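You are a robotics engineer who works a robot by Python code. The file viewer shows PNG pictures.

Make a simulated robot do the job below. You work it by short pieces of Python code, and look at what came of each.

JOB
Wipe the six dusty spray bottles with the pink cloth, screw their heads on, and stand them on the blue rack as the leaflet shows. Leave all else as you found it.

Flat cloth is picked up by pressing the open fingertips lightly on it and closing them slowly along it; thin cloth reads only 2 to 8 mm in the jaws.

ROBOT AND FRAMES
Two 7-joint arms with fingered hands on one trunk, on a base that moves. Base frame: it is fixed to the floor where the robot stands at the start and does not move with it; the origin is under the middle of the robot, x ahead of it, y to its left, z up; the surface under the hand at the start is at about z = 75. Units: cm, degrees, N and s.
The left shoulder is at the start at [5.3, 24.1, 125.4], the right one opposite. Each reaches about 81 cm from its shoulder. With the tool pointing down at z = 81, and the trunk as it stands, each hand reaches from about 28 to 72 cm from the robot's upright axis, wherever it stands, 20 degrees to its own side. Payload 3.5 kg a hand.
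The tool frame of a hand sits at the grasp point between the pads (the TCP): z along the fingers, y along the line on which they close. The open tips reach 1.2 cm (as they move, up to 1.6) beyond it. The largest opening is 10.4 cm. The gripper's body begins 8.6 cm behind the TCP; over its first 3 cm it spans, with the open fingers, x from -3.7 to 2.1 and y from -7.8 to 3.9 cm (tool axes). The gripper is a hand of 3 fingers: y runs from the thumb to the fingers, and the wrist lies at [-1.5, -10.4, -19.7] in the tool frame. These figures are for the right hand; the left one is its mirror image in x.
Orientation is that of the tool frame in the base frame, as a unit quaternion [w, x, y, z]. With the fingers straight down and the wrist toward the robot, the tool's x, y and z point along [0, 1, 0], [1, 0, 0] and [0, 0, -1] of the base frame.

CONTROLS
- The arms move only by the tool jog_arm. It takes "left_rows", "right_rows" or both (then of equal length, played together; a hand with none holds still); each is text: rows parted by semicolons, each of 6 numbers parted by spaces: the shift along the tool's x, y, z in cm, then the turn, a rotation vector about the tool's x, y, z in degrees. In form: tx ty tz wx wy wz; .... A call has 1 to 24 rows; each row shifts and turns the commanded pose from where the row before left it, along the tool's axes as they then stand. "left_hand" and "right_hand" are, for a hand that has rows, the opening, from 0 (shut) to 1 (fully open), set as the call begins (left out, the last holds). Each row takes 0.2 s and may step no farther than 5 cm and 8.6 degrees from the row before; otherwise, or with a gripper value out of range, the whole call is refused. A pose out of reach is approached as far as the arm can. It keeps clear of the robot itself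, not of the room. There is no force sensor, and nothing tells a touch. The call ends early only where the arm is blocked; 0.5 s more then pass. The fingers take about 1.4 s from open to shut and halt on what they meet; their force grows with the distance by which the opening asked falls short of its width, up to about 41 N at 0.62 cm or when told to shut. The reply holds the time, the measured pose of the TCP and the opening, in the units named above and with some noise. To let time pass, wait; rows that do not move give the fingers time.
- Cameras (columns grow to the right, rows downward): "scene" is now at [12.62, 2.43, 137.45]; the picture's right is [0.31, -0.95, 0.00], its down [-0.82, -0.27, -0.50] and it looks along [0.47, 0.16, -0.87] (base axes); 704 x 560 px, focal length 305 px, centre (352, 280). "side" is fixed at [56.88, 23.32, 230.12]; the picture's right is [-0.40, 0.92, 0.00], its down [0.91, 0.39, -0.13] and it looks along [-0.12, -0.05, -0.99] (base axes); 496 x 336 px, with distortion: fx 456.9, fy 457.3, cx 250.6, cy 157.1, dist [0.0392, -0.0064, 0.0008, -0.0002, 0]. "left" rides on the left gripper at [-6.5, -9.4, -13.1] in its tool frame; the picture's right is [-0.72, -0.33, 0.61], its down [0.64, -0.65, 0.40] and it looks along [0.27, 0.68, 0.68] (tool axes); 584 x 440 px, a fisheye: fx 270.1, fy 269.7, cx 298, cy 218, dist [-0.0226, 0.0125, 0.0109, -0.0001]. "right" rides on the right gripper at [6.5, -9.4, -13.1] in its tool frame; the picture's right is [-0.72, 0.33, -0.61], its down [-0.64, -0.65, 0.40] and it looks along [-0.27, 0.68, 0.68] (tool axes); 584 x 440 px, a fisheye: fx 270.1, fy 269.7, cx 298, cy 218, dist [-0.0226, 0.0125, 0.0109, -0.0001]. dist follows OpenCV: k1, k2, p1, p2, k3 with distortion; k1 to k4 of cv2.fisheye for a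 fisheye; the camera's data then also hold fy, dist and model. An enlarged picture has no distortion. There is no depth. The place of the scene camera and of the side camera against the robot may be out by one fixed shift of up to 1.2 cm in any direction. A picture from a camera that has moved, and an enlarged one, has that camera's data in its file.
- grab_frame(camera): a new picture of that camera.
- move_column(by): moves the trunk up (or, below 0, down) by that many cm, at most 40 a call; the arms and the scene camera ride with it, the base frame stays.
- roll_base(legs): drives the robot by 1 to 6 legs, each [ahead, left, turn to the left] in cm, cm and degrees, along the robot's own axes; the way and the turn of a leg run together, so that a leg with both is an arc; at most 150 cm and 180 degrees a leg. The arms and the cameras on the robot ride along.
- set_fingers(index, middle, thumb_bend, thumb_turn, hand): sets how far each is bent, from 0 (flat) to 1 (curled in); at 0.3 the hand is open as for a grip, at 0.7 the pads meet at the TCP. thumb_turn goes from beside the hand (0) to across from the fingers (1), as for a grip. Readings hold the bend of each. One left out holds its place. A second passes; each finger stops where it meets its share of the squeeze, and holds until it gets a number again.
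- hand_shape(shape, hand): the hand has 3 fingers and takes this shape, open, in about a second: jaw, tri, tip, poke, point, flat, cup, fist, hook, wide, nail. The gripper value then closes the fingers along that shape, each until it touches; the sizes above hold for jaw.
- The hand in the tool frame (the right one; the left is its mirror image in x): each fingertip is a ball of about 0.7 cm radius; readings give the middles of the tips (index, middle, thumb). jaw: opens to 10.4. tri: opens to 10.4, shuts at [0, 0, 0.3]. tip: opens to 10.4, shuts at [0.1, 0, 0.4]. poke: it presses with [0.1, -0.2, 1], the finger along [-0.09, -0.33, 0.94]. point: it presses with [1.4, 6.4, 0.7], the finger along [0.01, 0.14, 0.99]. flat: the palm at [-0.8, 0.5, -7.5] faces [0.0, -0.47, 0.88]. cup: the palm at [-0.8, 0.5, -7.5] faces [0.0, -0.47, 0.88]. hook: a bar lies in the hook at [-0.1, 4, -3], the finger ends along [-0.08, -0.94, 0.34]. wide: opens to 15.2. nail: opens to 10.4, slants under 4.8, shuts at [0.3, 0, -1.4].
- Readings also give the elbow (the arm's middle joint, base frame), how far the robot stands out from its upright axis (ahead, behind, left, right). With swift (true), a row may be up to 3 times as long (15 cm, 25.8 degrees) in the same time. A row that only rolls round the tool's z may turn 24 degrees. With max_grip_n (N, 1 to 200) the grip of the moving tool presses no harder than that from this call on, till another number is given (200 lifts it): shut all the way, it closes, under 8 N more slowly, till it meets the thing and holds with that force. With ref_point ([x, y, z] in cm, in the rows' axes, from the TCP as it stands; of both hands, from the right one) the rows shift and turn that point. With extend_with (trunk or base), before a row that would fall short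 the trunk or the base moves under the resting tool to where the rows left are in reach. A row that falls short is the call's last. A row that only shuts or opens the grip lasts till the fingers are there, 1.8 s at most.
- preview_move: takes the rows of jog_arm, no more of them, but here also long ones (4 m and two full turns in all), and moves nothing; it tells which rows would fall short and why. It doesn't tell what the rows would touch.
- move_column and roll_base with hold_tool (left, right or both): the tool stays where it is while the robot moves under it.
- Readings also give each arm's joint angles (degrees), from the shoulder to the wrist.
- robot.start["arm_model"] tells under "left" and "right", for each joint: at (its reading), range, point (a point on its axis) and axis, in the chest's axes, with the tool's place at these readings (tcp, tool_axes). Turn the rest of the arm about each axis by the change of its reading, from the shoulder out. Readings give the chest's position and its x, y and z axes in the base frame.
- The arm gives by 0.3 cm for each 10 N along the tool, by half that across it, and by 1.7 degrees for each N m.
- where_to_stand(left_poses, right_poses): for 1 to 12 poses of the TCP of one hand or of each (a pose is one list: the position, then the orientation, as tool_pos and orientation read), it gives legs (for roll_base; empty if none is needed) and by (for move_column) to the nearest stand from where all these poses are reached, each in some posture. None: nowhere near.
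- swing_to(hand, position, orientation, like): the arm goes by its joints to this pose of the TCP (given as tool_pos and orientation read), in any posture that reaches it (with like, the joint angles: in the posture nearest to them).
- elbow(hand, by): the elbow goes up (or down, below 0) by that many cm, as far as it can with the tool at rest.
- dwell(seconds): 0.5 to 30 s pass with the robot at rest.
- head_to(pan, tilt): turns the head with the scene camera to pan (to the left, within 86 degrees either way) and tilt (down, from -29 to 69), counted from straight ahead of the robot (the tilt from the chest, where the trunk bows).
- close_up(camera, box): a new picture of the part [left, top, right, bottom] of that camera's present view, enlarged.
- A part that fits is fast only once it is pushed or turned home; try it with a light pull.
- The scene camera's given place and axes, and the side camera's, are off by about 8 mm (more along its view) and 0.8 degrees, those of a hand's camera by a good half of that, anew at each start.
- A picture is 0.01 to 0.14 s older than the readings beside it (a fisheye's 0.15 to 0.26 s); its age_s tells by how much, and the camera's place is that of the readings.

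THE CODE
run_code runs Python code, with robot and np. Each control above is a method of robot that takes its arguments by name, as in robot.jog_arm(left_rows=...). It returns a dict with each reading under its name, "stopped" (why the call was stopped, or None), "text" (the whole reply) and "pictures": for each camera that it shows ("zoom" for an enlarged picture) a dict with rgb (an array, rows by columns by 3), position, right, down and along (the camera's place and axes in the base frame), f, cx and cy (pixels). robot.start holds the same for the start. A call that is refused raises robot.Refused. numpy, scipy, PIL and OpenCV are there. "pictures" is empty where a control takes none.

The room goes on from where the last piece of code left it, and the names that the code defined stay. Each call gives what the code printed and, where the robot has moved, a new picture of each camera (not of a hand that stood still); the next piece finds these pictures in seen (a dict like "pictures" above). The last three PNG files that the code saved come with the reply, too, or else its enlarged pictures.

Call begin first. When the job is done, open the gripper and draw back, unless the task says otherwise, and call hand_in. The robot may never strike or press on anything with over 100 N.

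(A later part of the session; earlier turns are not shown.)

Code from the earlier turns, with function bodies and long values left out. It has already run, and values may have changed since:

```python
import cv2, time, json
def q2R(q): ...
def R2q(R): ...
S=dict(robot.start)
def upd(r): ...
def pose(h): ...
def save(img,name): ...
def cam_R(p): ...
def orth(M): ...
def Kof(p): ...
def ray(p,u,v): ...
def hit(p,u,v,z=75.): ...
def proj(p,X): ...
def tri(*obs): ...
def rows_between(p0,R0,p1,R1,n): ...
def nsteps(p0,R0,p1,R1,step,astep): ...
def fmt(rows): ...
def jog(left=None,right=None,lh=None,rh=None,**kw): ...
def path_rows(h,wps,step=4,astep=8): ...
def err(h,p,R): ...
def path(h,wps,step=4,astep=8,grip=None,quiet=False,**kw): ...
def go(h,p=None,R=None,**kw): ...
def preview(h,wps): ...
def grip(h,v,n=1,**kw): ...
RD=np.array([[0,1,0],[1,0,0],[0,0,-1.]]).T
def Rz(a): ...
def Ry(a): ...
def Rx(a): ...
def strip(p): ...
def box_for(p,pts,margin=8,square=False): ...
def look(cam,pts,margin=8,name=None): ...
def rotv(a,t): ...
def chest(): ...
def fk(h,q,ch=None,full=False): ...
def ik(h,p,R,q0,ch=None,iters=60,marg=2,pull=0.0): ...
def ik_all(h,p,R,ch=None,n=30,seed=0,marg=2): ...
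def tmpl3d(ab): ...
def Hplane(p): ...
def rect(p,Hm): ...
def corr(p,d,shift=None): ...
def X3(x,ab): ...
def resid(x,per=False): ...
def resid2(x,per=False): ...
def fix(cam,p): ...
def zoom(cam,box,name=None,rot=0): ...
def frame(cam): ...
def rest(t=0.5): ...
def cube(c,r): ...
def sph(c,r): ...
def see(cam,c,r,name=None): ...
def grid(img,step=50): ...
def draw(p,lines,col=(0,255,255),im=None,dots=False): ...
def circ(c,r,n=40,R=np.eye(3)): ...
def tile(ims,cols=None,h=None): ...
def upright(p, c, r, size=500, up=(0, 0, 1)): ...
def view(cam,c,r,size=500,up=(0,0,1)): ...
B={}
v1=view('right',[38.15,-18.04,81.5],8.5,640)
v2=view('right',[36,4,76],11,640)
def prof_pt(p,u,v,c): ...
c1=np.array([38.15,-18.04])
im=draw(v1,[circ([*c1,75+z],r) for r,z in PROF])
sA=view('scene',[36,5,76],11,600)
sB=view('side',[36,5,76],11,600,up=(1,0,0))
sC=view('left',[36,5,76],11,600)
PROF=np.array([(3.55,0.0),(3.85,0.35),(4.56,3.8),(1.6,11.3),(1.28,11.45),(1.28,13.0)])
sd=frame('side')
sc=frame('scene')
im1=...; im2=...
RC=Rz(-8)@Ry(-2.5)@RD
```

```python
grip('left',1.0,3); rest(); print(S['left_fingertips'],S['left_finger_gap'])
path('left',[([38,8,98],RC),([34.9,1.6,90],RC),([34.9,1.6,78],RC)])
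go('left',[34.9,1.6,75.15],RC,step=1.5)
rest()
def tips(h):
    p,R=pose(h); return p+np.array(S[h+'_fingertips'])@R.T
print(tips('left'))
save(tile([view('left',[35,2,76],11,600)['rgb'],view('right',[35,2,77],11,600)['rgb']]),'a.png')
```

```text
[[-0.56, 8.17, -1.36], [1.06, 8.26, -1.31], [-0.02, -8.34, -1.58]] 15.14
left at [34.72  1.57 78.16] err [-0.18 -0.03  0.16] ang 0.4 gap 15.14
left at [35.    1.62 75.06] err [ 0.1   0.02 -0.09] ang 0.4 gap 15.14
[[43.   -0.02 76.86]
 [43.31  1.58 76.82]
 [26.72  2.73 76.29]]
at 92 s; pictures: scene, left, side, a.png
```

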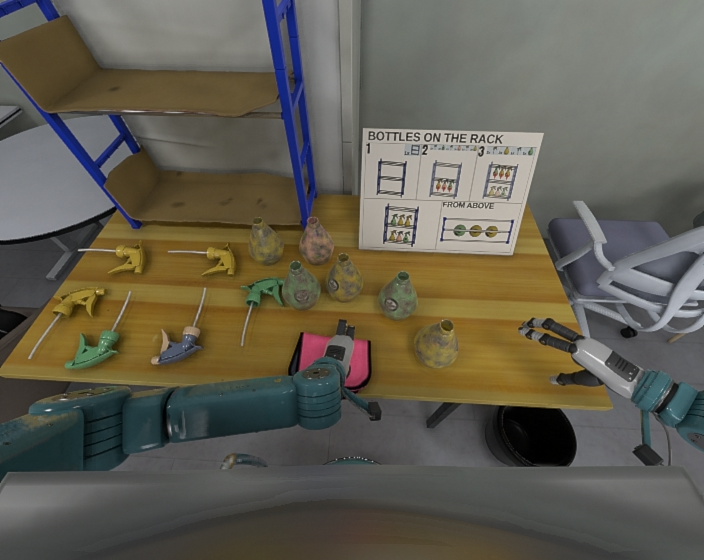

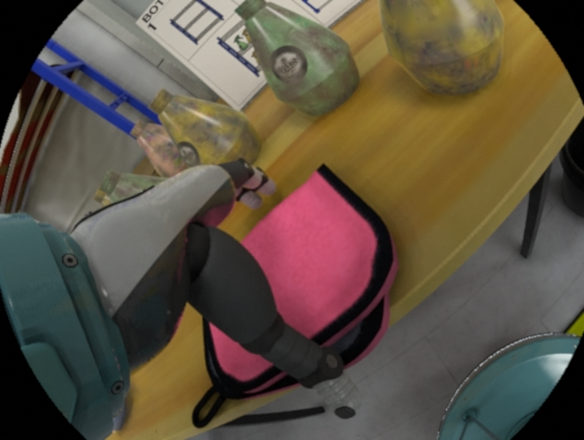

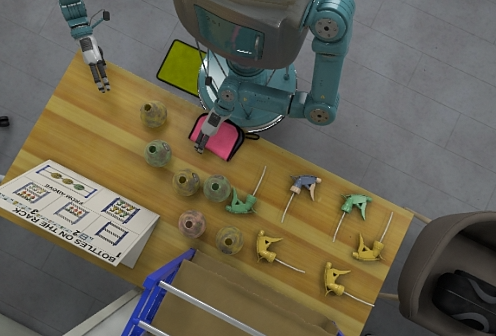

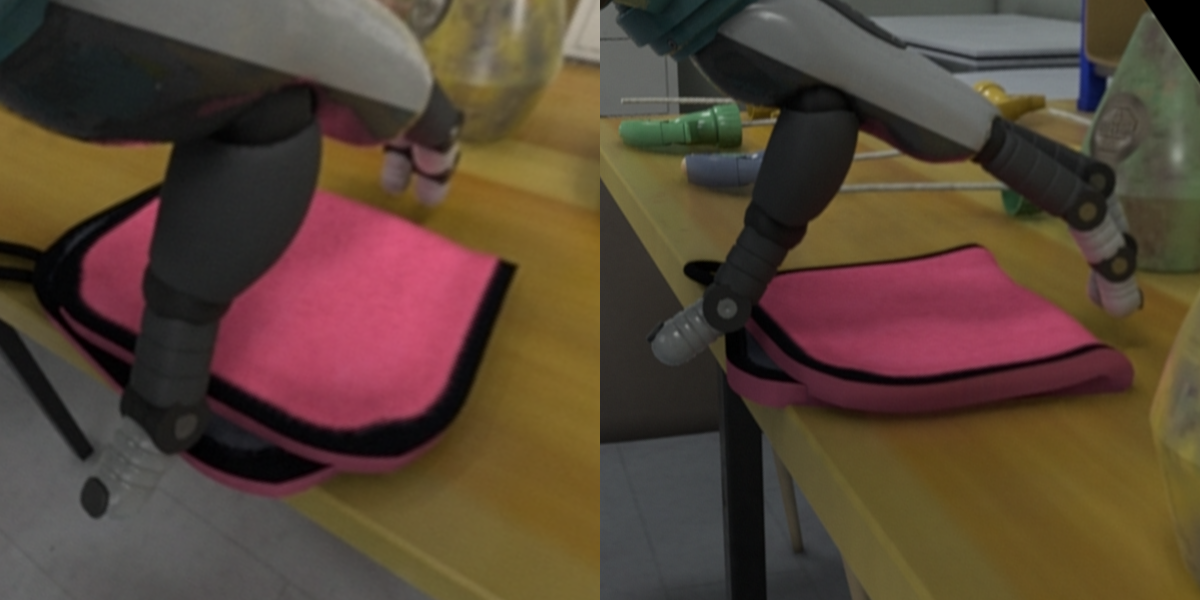

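```python
go('left',[34.9,1.6,84],RC,step=3)
ims=[]
for i_,t_ in [(0.0,0.15),(0.1,0.3),(0.2,0.45),(0.3,0.6),(0.45,0.75),(0.6,0.9)]:
    upd(robot.set_fingers(index=i_,middle=i_,thumb_bend=t_,thumb_turn=1.0,hand='left')); rest()
    print(i_,t_,S['left_fingertips'],S['left_finger_gap'],S['left_bend'])
    ims.append(view('right',[35,2,88],12,450)['rgb'])
save(tile(ims,3),'a.png')
```

```text
left at [34.98  1.59 83.94] err [ 0.08 -0.01 -0.06] ang 0.4 gap 15.14
0.0 0.15 [[-1.18, 9.54, -2.5], [1.12, 10.57, -2.04], [-0.07, -7.2, -0.41]] 15.44 [0.01, 0.0, 0.23, 0.99]
0.1 0.3 [[-1.03, 8.53, -1.28], [1.13, 9.33, -0.78], [-0.04, -6.05, 0.11]] 13.12 [0.1, 0.1, 0.31, 1.0]
0.2 0.45 [[-0.78, 7.33, -0.43], [1.14, 7.61, 0.12], [-0.04, -3.94, 0.21]] 9.79 [0.21, 0.2, 0.35, 0.99]
0.3 0.6 [[-0.56, 5.46, 0.4], [1.11, 5.95, 0.39], [0.02, -2.07, 0.26]] 6.15 [0.32, 0.3, 0.48, 1.0]
0.45 0.75 [[-0.6, 5.1, 0.52], [1.07, 3.97, 0.43], [-0.16, 0.14, -0.16]] 3.49 [0.34, 0.45, 0.76, 1.0]
0.6 0.9 [[-0.62, 2.32, 0.51], [1.09, 2.13, 0.39], [-1.79, 2.3, -1.62]] 0.91 [0.57, 0.59, 0.97, 0.71]
at 102 s; pictures: scene, left, side, a.png
```

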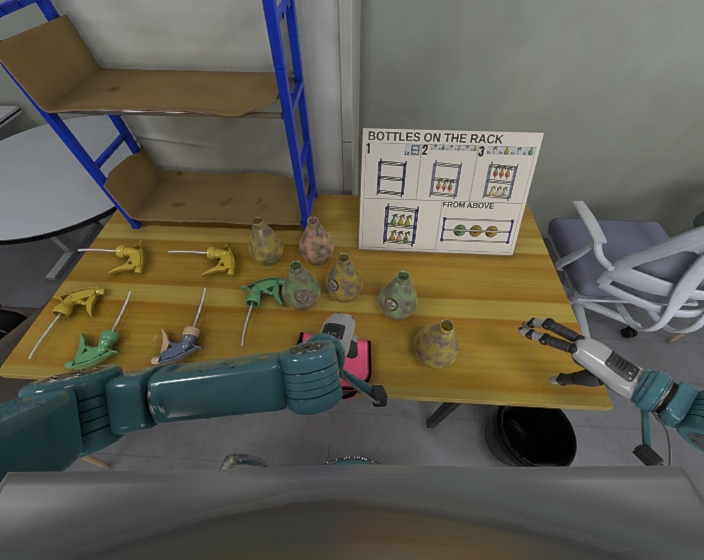

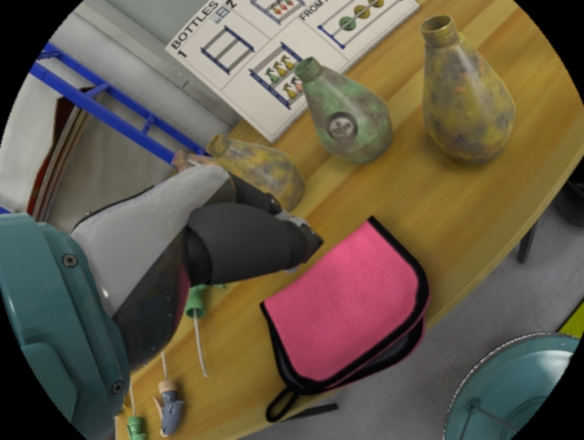

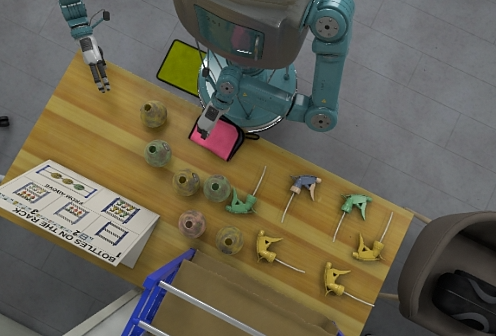

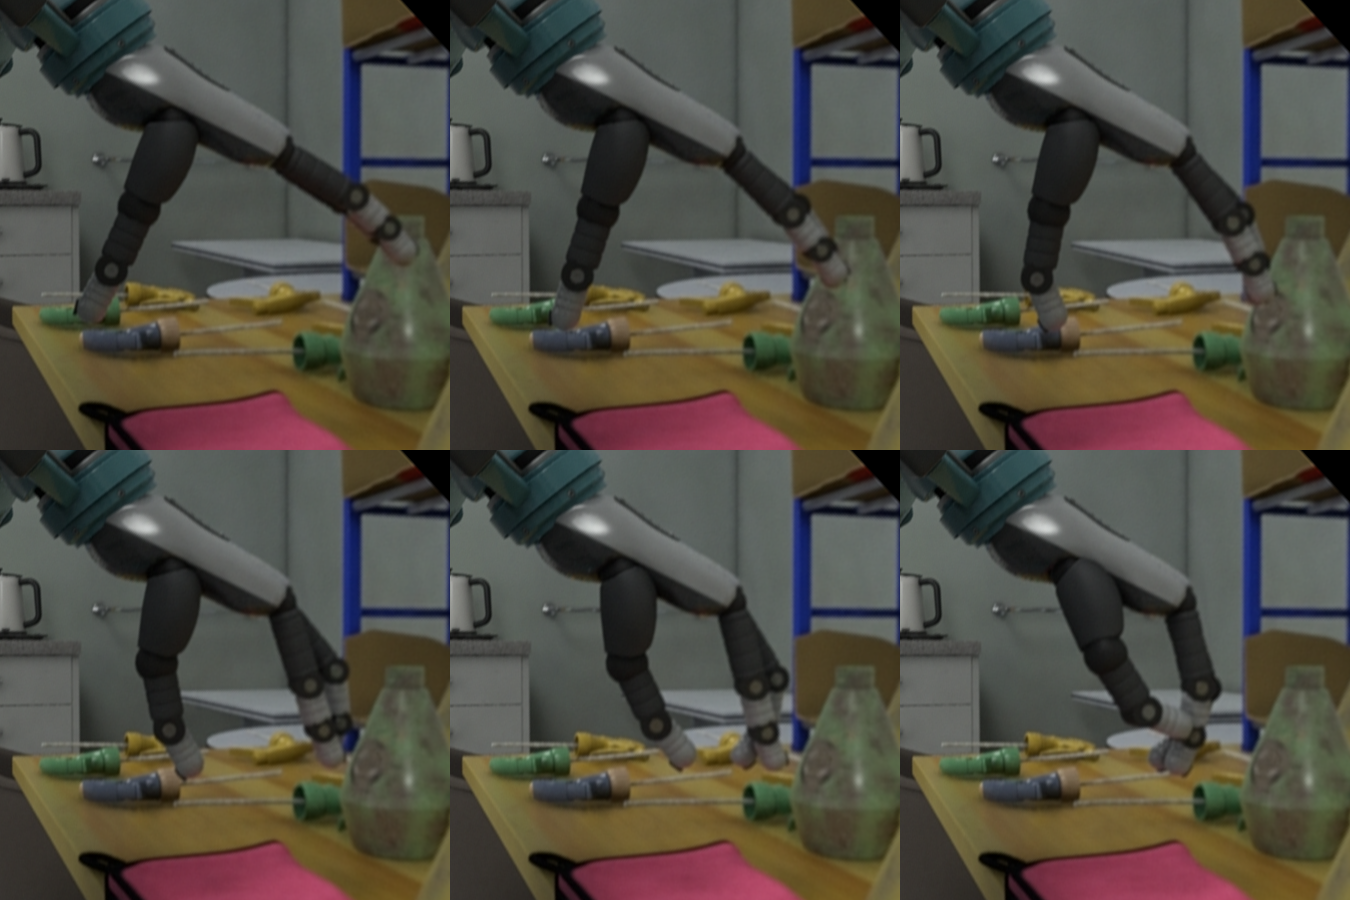

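```python
upd(robot.hand_shape(shape='wide',hand='left')); grip('left',1.0,4,max_grip_n=25); rest(1)
print(S['left_fingertips'],S['left_bend'])
upd(robot.set_fingers(thumb_bend=0.12,hand='left')); rest()
print(S['left_fingertips'],S['left_finger_gap'],S['left_bend'])
RC=Rz(-8)@Ry(4.3)@RD
ft=np.array(S['left_fingertips']); PC=np.array([42.25,0.6,75.85])-RC@ft[:2].mean(0); print(PC, PC+RC@ft[2])
go('left',PC+[0,0,3],RC,step=2); go('left',PC,RC,step=1); rest(); print(tips('left'))
save(tile([view('left',[35,2,76],11,600)['rgb'],view('right',[35,2,77],11,600)['rgb']]),'a.png')
```

```text
[[-0.54, 8.15, -1.39], [1.11, 8.25, -1.3], [0.0, -8.32, -1.45]] [0.15, 0.16, 0.0, 1.0]
[[-0.54, 8.15, -1.39], [1.11, 8.25, -1.3], [1.85, -7.02, -0.56]] 13.98 [0.15, 0.16, 0.16, 1.0]
[34.01  1.47 75.12] [27.38  4.27 76.21]
left at [34.01  1.33 78.33] err [-0.   -0.14  0.21] ang 0.2 gap 13.98
left at [33.96  1.5  75.07] err [-0.05  0.03 -0.05] ang 0.2 gap 13.98
[[42.05 -0.16 75.84]
 [42.37  1.46 75.73]
 [27.34  4.31 76.16]]
at 110 s; pictures: scene, left, side, a.png
```

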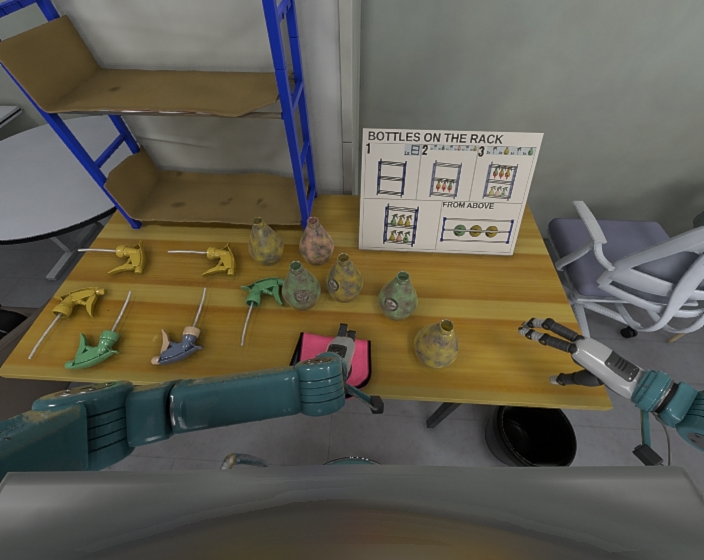

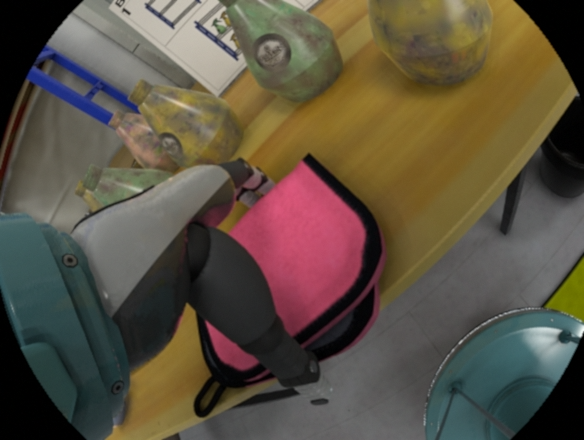

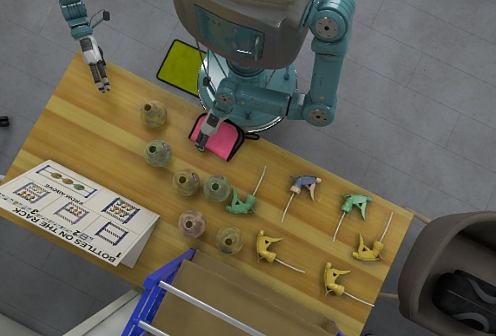

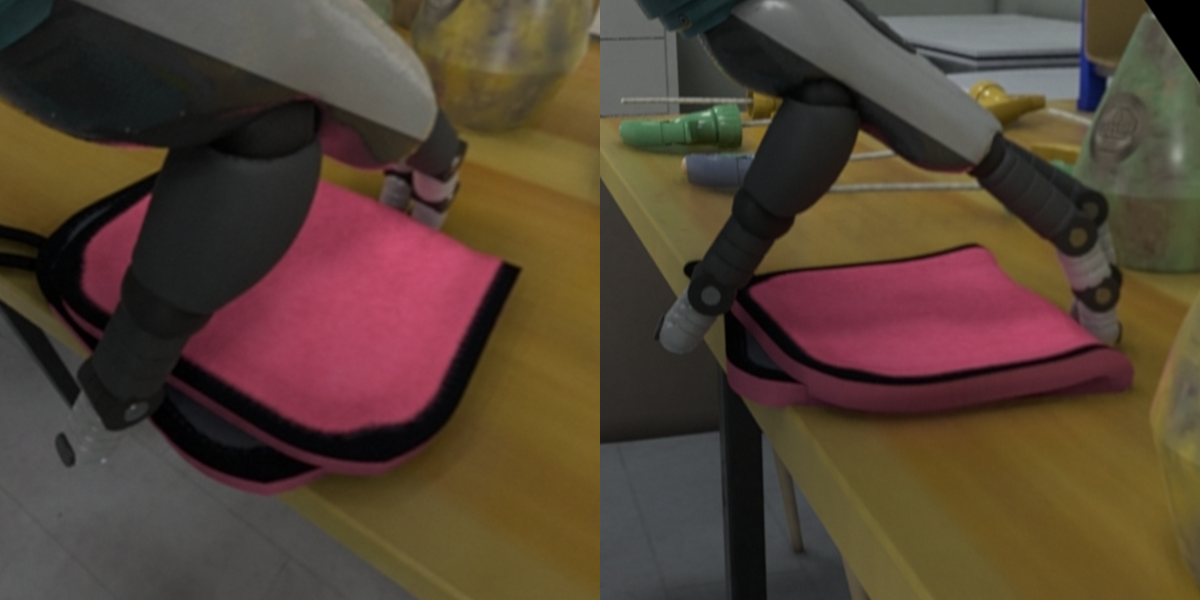

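```python
ims=[]
for t_ in (0.12,0.22,0.5):
    r=upd(robot.set_fingers(thumb_bend=t_,thumb_turn=1.0,hand='left')); rest()
    print(t_,S['left_fingertips'],S['left_finger_gap'],S['left_bend'],pose('left')[0]); print(tips('left'))
    ims.append(view('right',[35,2,77],10,500)['rgb'])
save(tile(ims),'a.png'); print(r['text'][:300])
```

```text
0.12 [[-0.54, 8.15, -1.39], [1.11, 8.25, -1.3], [-0.16, -7.21, -0.43]] 13.97 [0.15, 0.16, 0.18, 0.95] [33.97  1.51 75.07]
[[42.05 -0.16 75.84]
 [42.37  1.46 75.73]
 [26.86  2.34 76.05]]
0.22 [[-0.54, 8.15, -1.39], [1.11, 8.25, -1.3], [0.0, -6.59, -0.09]] 13.39 [0.15, 0.16, 0.21, 1.0] [33.97  1.51 75.07]
[[42.05 -0.16 75.84]
 [42.37  1.46 75.73]
 [27.47  2.42 75.66]]
0.5 [[-0.54, 8.15, -1.39], [1.11, 8.25, -1.3], [0.2, -5.03, 0.31]] 11.92 [0.15, 0.16, 0.33, 1.0] [33.98  1.52 75.08]
[[42.06 -0.15 75.85]
 [42.38  1.47 75.74]
 [29.02  2.41 75.15]]
time: 117.2
left_tool_pos: [33.98, 1.51, 75.1]
left_orientation: [-0.028, 0.754, 0.656, -0.026]
left_finger_gap: 12.05
left_shape: fingers
left_bend: [0.15, 0.16, 0.33, 1.0]
left_fingertips: [[-0.54, 8.15, -1.39], [1.11, 8.25, -1.3], [0.21, -5.23, 0.15]]
left_joint angles: [33.5, 19.3, -83.4, 101.9,
at 118 s; pictures: scene, left, side, a.png
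```

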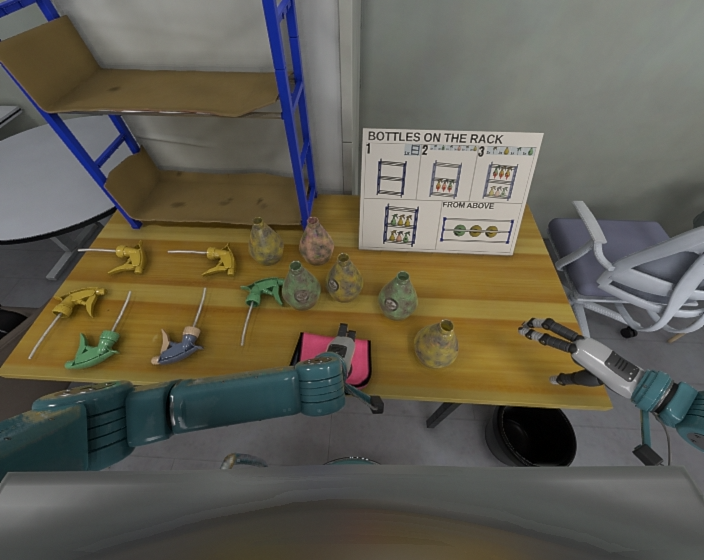

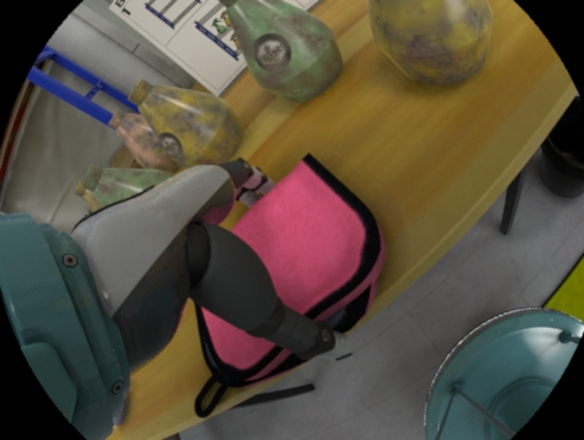

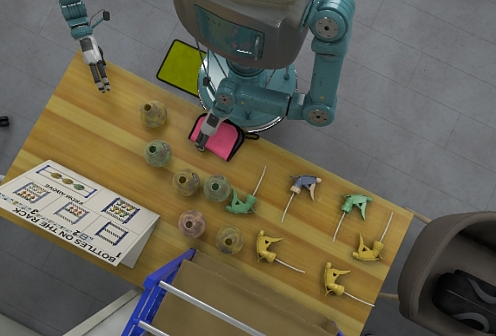

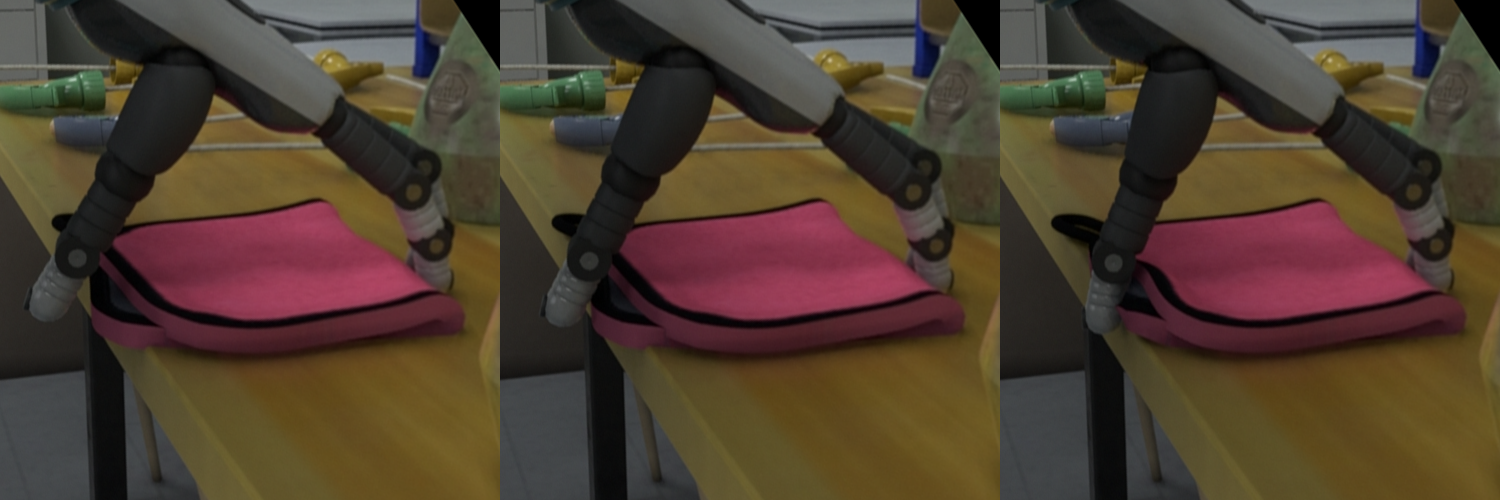

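```python
upd(robot.set_fingers(thumb_bend=0.12,thumb_turn=1.0,hand='left')); rest()
go('left',PC+[0,0,8],RC,step=2)
upd(robot.hand_shape(shape='jaw',hand='left')); rest()
save(tile([view('left',[35,3,76],11,600)['rgb'],view('right',[35,2,77],11,600)['rgb']]),'a.png')
```

```text
left at [34.01  1.52 83.06] err [-0.    0.05 -0.06] ang 0.2 gap 14.11
at 125 s; pictures: scene, left, side, a.png
```

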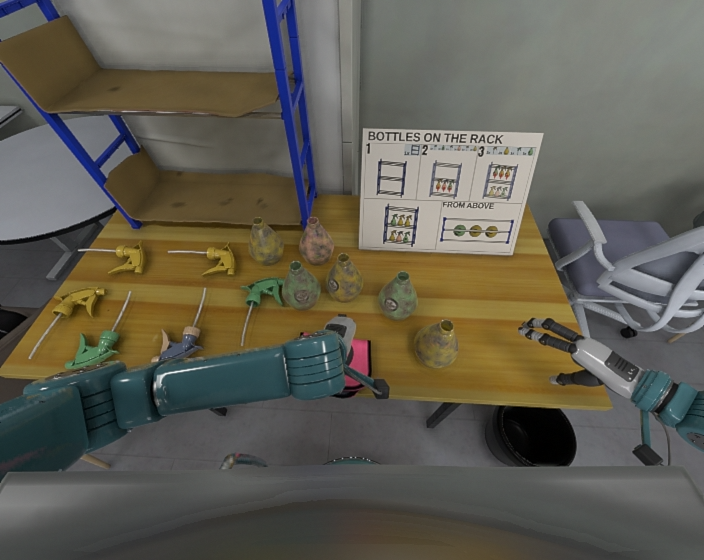

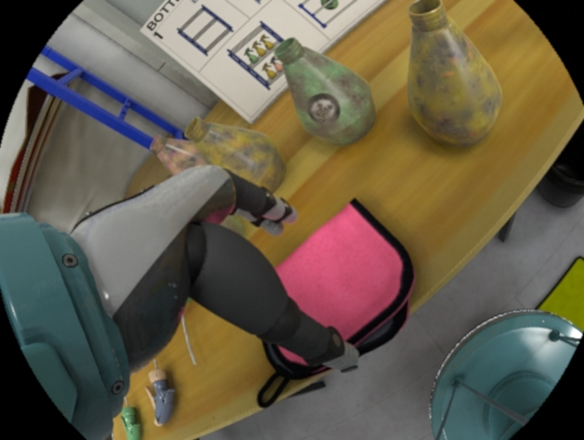

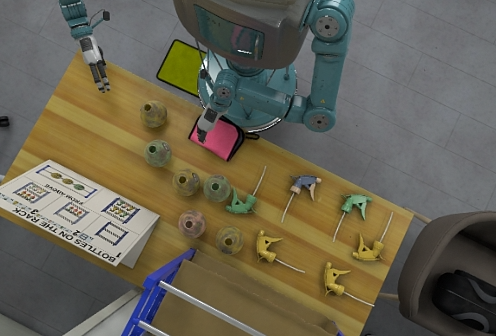

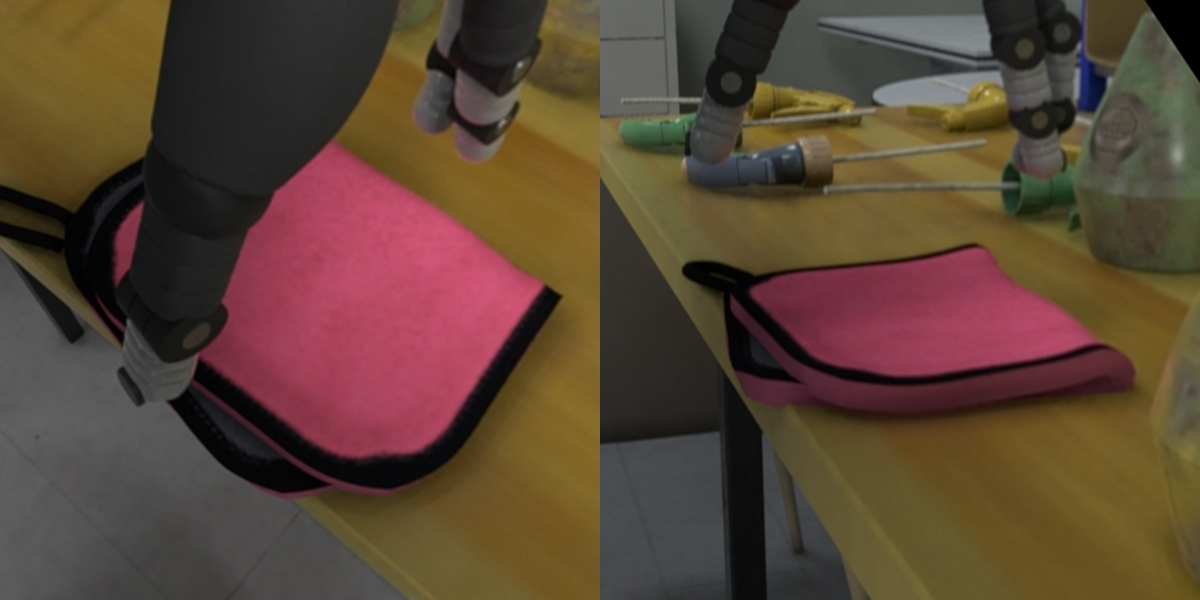

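```python
RC=Rz(-94)@RD
print(preview('left',[([35.8,4,86],RC),([35.8,4,76.5],RC)]))
go('left',[35.8,4,86],RC,grip=0.55,max_grip_n=200)
go('left',[35.8,4,78.5],RC,step=2.5); go('left',[35.8,4,76.5],RC,step=0.7); rest(); print(tips('left'))
ims=[view('right',[35,3,77],10,500)['rgb']]
for v in np.arange(0.5,-0.01,-0.05):
    grip('left',max(v,0),2)
    if abs(v-0.25)<0.01: ims.append(view('right',[35,3,77],10,500)['rgb'])
rest(1); print(S['left_finger_gap'],tips('left'),pose('left')[0])
ims.append(view('right',[35,3,77],10,500)['rgb'])
save(tile(ims),'a.png')
```

```text
every row is in reach
left fingertips at the last pose, as now bent (base frame): [[34.8, -1.8, 76.3], [36.5, -2.0, 76.2], [36.2, 9.9, 76.4]]
left at [35.73  4.   86.06] err [-0.07  0.    0.06] ang 0.5 gap 5.61
left at [35.75  4.11 78.49] err [-0.05  0.11 -0.01] ang 0.2 gap 5.61
left at [35.69  3.75 76.61] err [-0.11 -0.25  0.11] ang 0.1 gap 5.56
[[34.84  0.24 76.37]
 [36.5   0.15 76.16]
 [35.91  7.51 76.29]]
0.08 [[35.19  3.09 76.37]
 [36.64  3.15 76.55]
 [35.72  4.69 76.46]] [35.96  3.77 76.74]
at 145 s; pictures: scene, left, side, a.png
```

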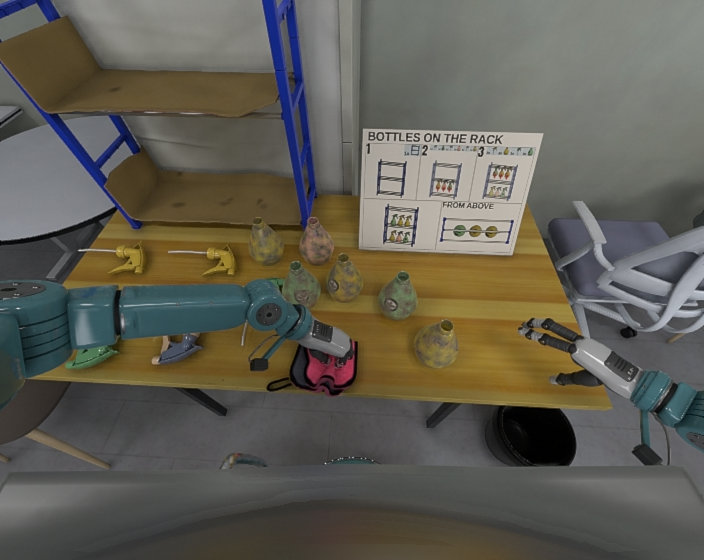

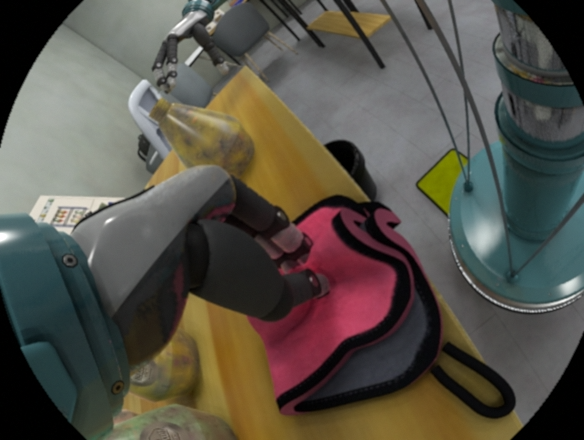

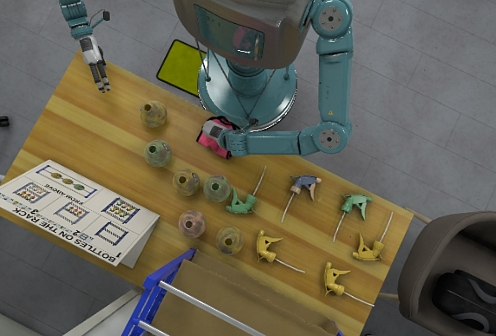

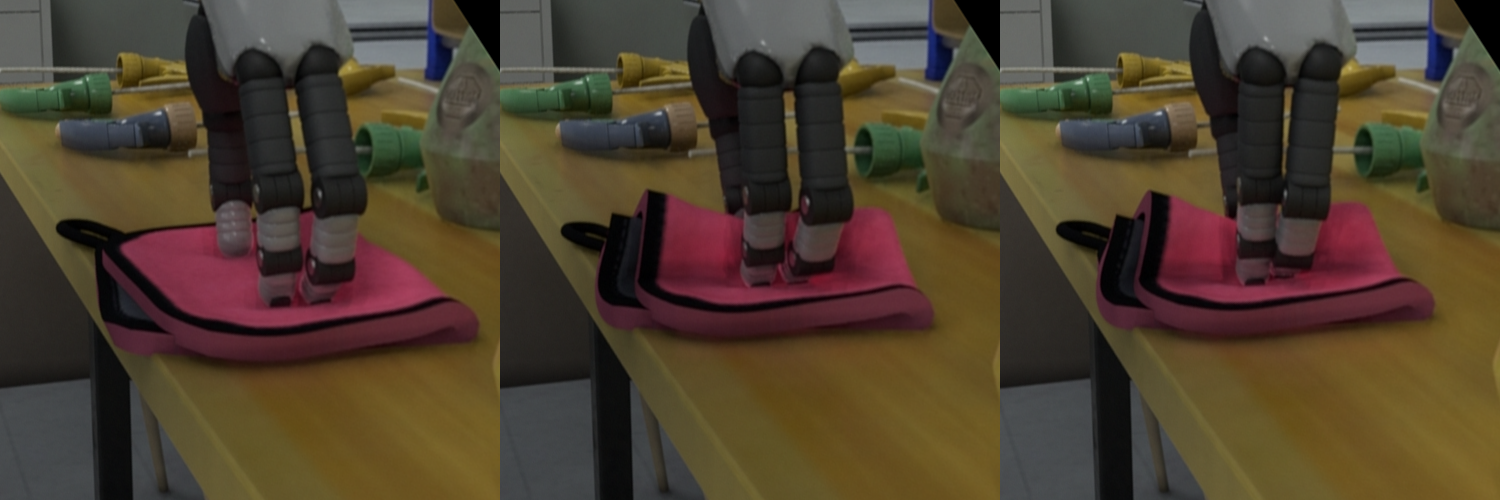

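```python
ims=[view('left',[35.8,4,77],7,500)['rgb']]
go('left',[35.8,4,79],RC,step=0.8); rest(); ims.append(view('right',[35,3,78],10,500)['rgb'])
go('left',[35.8,4,84],RC,step=1.2); rest(); ims.append(view('right',[35,3,80],10,500)['rgb'])
print(S['left_finger_gap'],S['left_fingertips'])
save(tile(ims),'a.png')
```

```text
left at [35.73  4.13 78.84] err [-0.07  0.13 -0.16] ang 0.0 gap 0.08
left at [35.71  4.   84.1 ] err [-0.09  0.    0.1 ] ang 0.0 gap 0.08
0.08 [[-0.72, 0.73, 0.37], [0.72, 0.57, 0.19], [-0.3, -0.9, 0.28]]
at 149 s; pictures: scene, left, side, a.png
```

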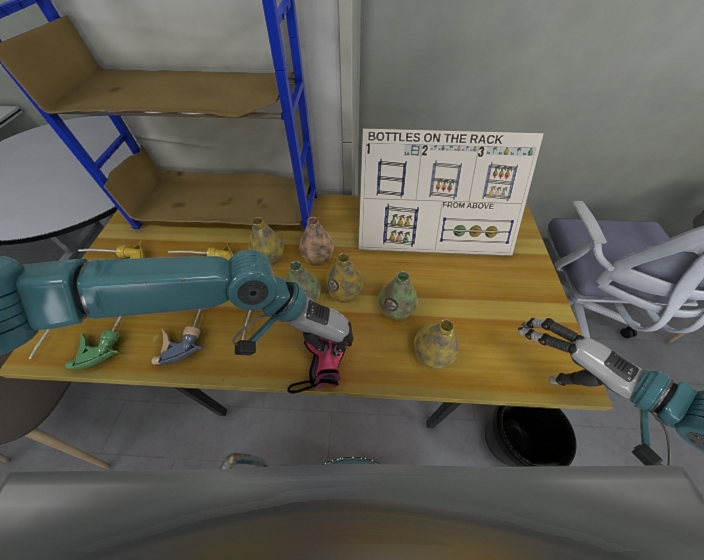

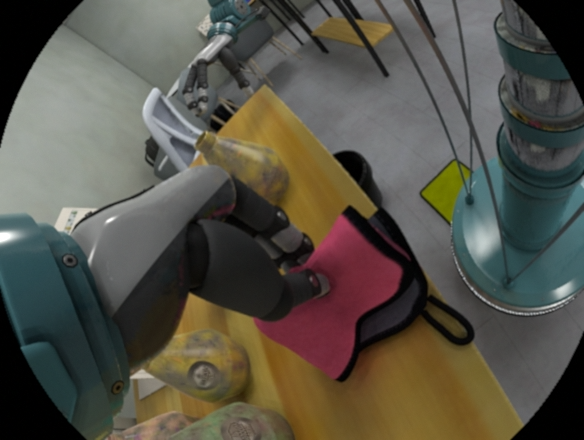

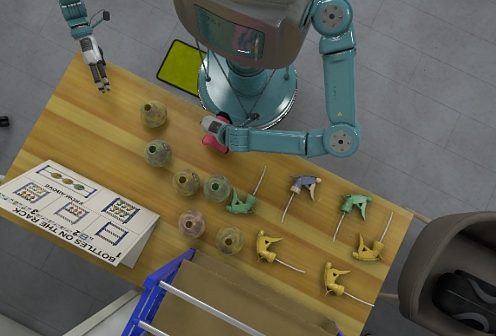

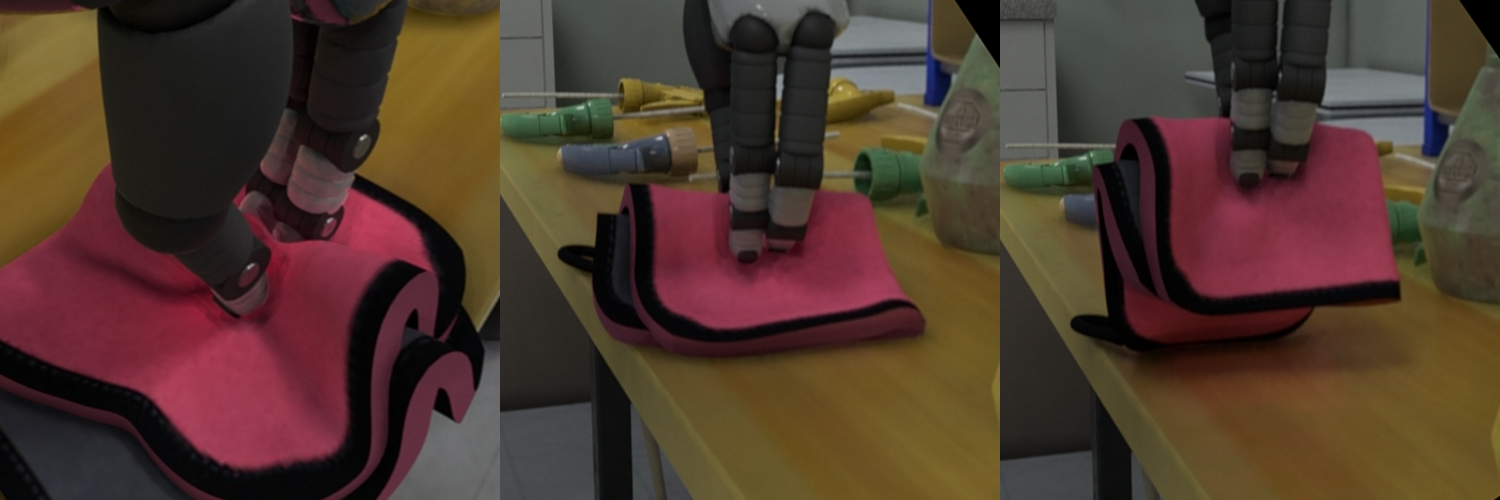

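```python
def hand_caps(h,p,R,gap=2.0):
    g=gap/2+0.7
    C=[((0,-5,-9.8),(0,-3.2-g*0.45,-4.8),1.9),((0,-3.2-g*0.45,-4.8),(0,-1.7-g*0.7,-1.6),1.0),((0,-1.7-g*0.7,-1.6),(0,-g,0.3),0.8)]
    for x in(0.6,-1.1):
        C+=[((x,2.0,-7.8),(x,2.4+g*0.55,-3.4),1.0),((x,2.4+g*0.55,-3.4),(x,1.4+g*0.8,-1.0),0.9),((x,1.4+g*0.8,-1.0),(x,g,0.4),0.75)]
    C+=[((-0.8,-5.5,-13.5),(-0.4,1.2,-8.8),2.6),((-1.5,-7.1,-15.3),(-1.5,-10.4,-19.7),4.6),((6.5,-9.4,-13.6),(6.8,-10.2,-14.5),2.6),((6.8,-10.2,-15),(0,-8,-16),1.0)]
    m=np.array([1 if h=='right' else -1,1,1])
    return [(p+R@(np.array(a)*m),p+R@(np.array(b)*m),r) for a,b,r in C]
def arm_caps(h,q,ch=None):
    _,_,pts,_=fk(h,q,ch,True); return [(pts[1],pts[3],6.0),(pts[3],pts[5],5.0)]
def sphs(caps):
    out=[]
    for a,b,r in caps:
        n=max(2,int(np.linalg.norm(b-a)/(0.6*r))+2)
        for t in np.linspace(0,1,n): out.append(np.r_[a+(b-a)*t,r])
    return np.array(out)
def sdist(A,B_): 
    return float((np.linalg.norm(A[:,None,:3]-B_[None,:,:3],axis=2)-A[:,None,3]-B_[None,:,3]).min())
def hs(h,p=None,R=None,gap=2.0):
    if p is None: p,R=pose(h)
    return sphs(hand_caps(h,np.array(p,float),R,gap))
def bottle_s(xy,z0=75,head=False):
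    L=[(0,0,3.6,4.6),(0,0,6.5,3.4),(0,0,8.7,2.5),(0,0,10.4,1.9),(0,0,12,1.5)]
    return np.array([[xy[0],xy[1],z0+z,r] for _,_,z,r in L])
def zmin(A): return float((A[:,2]-A[:,3]).min())
go('left',[38,8,93],RC,step=2.5)
B['Y1']=np.array([38.2,-18.1,88.0])
NECK=np.array([-0.25,0.05,0.38])
def neck_pose(xy,yaw,top=88.0):
    R=Rz(yaw)@RD; return np.array([xy[0],xy[1],top-0.75])-R@NECK, R
pn,Rn=neck_pose(B['Y1'],75)
print(pn); print(preview('right',[([36,-34,96],Rn),(pn+[0,0,7],Rn),(pn,Rn),neck_pose(B['Y1'],140),neck_pose(B['Y1'],10)]))
path('right',[([36,-34,96],Rn),(pn+[0,0,7],Rn)],grip=0.5)
go('right',pn,Rn,step=2); rest()
p=frame('scene'); v=view('scene',[38,-18,90],16,600)
im=v['rgb'].copy()
for s_ in hs('right',gap=5):
    uv=proj(v,s_[:3])[0]; cv2.circle(im,tuple(uv.astype(int)),int(v['f']*s_[3]/np.linalg.norm(s_[:3]-v['position'])),(0,255,255),1)
save(tile([im,view('right',[38.2,-18.1,86],6,600)['rgb']]),'a.png')
```

```text
left at [38.05  8.   92.87] err [ 0.05  0.   -0.13] ang 0.0 gap 0.08
[ 37.95 -18.08  87.63]
right hand would fall short: row 5 (row 5: joint 5, 7 at its end (1 is at the shoulder); short by 0.2 cm and 12.0 degrees; another posture of the arm reaches the last pose; with extend_with the robot looks for a place from which the rows are in reach)
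right fingertips at the last pose, as now bent (base frame): [[43.7, -16.3, 87.3], [44.1, -18.0, 87.2], [32.3, -19.0, 87.4]]
right at [ 37.99 -18.34  94.7 ] err [ 0.04 -0.26  0.07] ang 0.3 gap 5.03
right at [ 37.88 -17.88  87.48] err [-0.07  0.2  -0.15] ang 0.6 gap 5.03
at 158 s; pictures: scene, right, left, side, a.png
```

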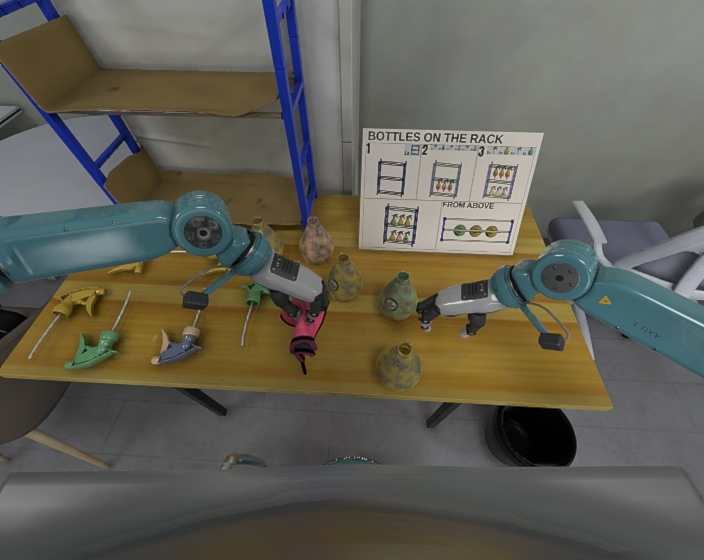

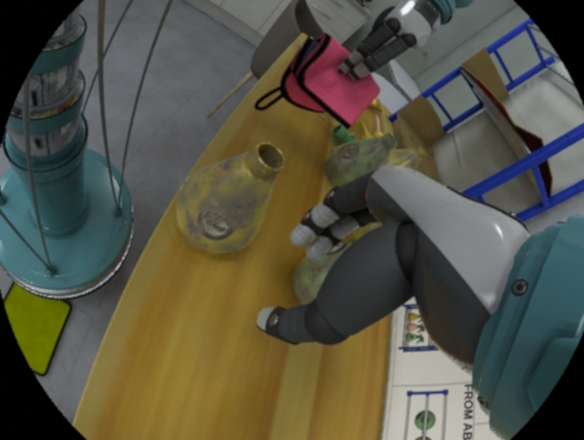

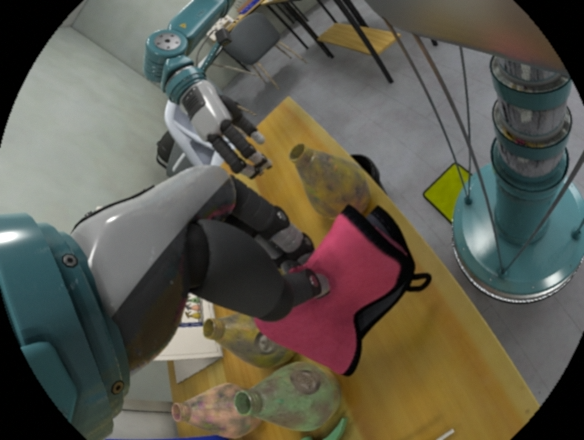

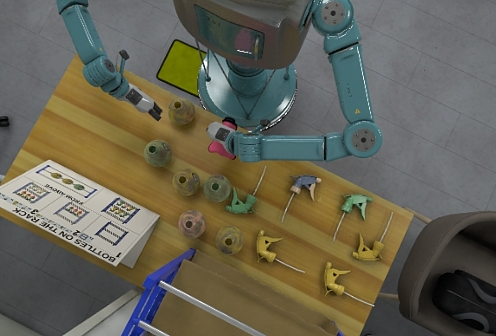

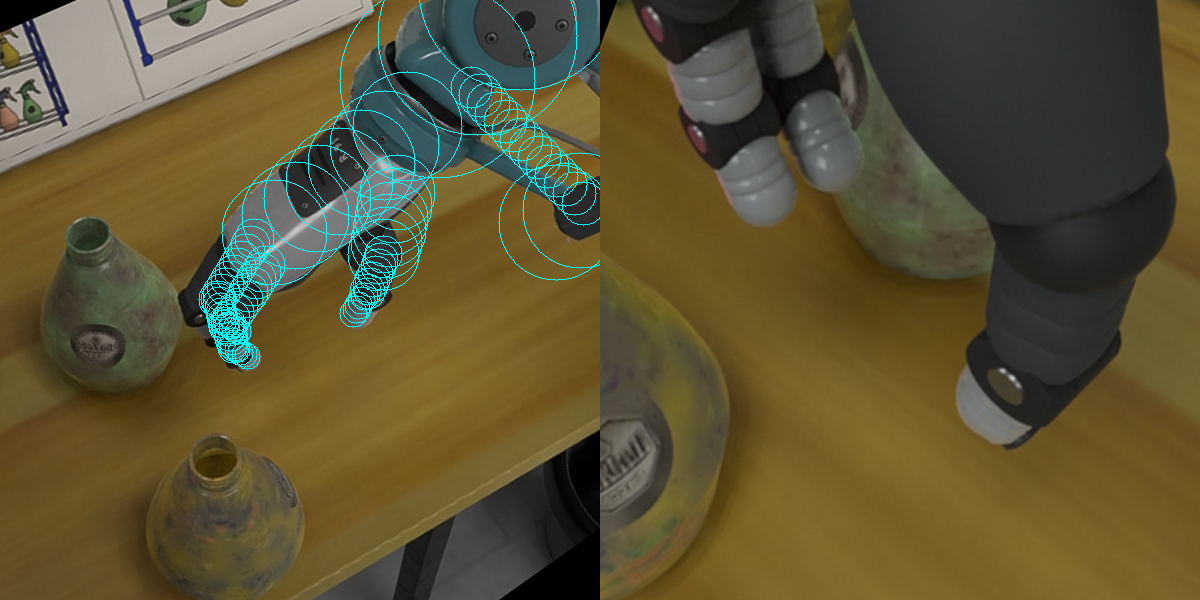

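```python
print(S['right_joint angles'],S['right_elbow'],S['chest position'],S['trunk travel left (down, up)'],S['right_fingertips'])
def sil_pts(p,c,top=88.0,Rb=np.eye(3),parts=('rim','cone','low')):
    # outline points (3D) and neighbours for an upright bottle with mouth centre c
    c=np.array(c,float); k=(top-75)/13.0
    cam=Rb.T@(p['position']-c); az=np.arctan2(cam[1],cam[0]); D=np.hypot(cam[0],cam[1]); segs=[]
    if 'rim' in parts:
        segs+= [circ([0,0,0],1.27,36),circ([0,0,0],1.1,36)]
    for nm,(r0,z0),(r1,z1) in [('cone',PROF[2],PROF[3]),('low',PROF[1],PROF[2]),('cone',PROF[4],PROF[5])]:
        if nm not in parts: continue
        z0=z0*k-13*k;z1=z1*k-13*k; s=(r1-r0)/(z1-z0); cs=(r0+s*(cam[2]-z0))/D
        if abs(cs)<1:
            for sg in(1,-1):
                a=az+sg*np.arccos(cs); t=np.linspace(0,1,max(4,int((z1-z0)*3)))
                segs.append(np.c_[(r0+(r1-r0)*t)*np.cos(a),(r0+(r1-r0)*t)*np.sin(a),z0+(z1-z0)*t])
    if 'low' in parts or 'cone' in parts:
        z0=PROF[2][1]*k-13*k; r0=PROF[2][0]
        c1_=np.clip((r0-0.395*(cam[2]-z0))/D,-1,1); c2_=np.clip((r0+0.206*(cam[2]-z0))/D,-1,1)
        a1,a2=np.arccos(c2_),np.arccos(c1_)
        if a2-a1>0.1:
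            for sg in(1,-1):
                a=az+sg*np.linspace(a1,a2,max(3,int((a2-a1)*12))); segs.append(np.c_[r0*np.cos(a),r0*np.sin(a),z0+0*a])
    return [c+s@Rb.T for s in segs]
from scipy.ndimage import map_coordinates
def grads(p,sig=1.5):
    im=cv2.GaussianBlur(cv2.cvtColor(p['rgb'],cv2.COLOR_RGB2LAB).astype(np.float32),(0,0),sig)
    return cv2.Sobel(im,-1,1,0)/8*sig,cv2.Sobel(im,-1,0,1)/8*sig
def edge_score(p,G,segs,cap=4):
    tot=0
    for s in segs:
        uv=proj(p,s); t=np.gradient(uv,axis=0); t/=np.linalg.norm(t,axis=1)[:,None]+1e-9
        H,W=G[0].shape[:2]; mp=uv.astype(np.float32)[None]
        gx=cv2.remap(G[0],mp[...,0],mp[...,1],cv2.INTER_LINEAR)[0]; gy=cv2.remap(G[1],mp[...,0],mp[...,1],cv2.INTER_LINEAR)[0]
        g=np.linalg.norm(gx*t[:,1:2]-gy*t[:,0:1],axis=1); tot+=np.tanh(g/cap).sum()
    return tot
def find_bottle(xy,top=88.0,cams=('scene','side'),rng=1.2,name=None,parts=('rim','cone','low'),ret=False):
    xy=np.array(xy[:2],float); ps=[see(c,[*xy,82],8+rng) for c in cams]; best=xy
    for sig,r,st in[(3,rng,0.2),(1.5,0.25,0.05)]:
        Gs=[grads(p,sig*(1 if p['cam']!='side' else 0.7)) for p in ps]; g=np.arange(-r,r+1e-6,st); cands=[best+[a,b] for a in g for b in g]
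        sc=[sum(edge_score(p,G,sil_pts(p,[*c,top],top,parts=parts)) for p,G in zip(ps,Gs)) for c in cands]; best=cands[int(np.argmax(sc))]
    ims=[draw(p,sil_pts(p,[*best,top],top)) for p in ps]
    if name: save(tile(ims,h=500),name)
    return (np.array([*best,top]),ims) if ret else np.array([*best,top])
sc=frame('scene'); sd=frame('side'); g=hit(sc,404,347,88); print(g,hit(sd,178,104,88))
t0=time.time(); B['Y1']=find_bottle(g,name='a.png'); print(B['Y1'],time.time()-t0)
B['G1']=find_bottle(B['G1'],name='b.png'); print(B['G1'])
```

```text
[33.0, 54.2, -49.1, 113.7, -104.5, 57.3, 145.7] [16.24, -47.03, 109.12] [3.29, -0.02, 125.48] [-35.0, 40.4] [[0.66, 3.32, 0.43], [-1.04, 3.36, 0.41], [-0.03, -3.52, 0.32]]
[33.96 -9.64 88.  ] [33.3  -9.69 88.  ]
[33.71 -9.79 88.  ] 4.55643892288208
[ 49.66 -11.12  88.  ]
at 158 s; pictures: a.png, b.png
```

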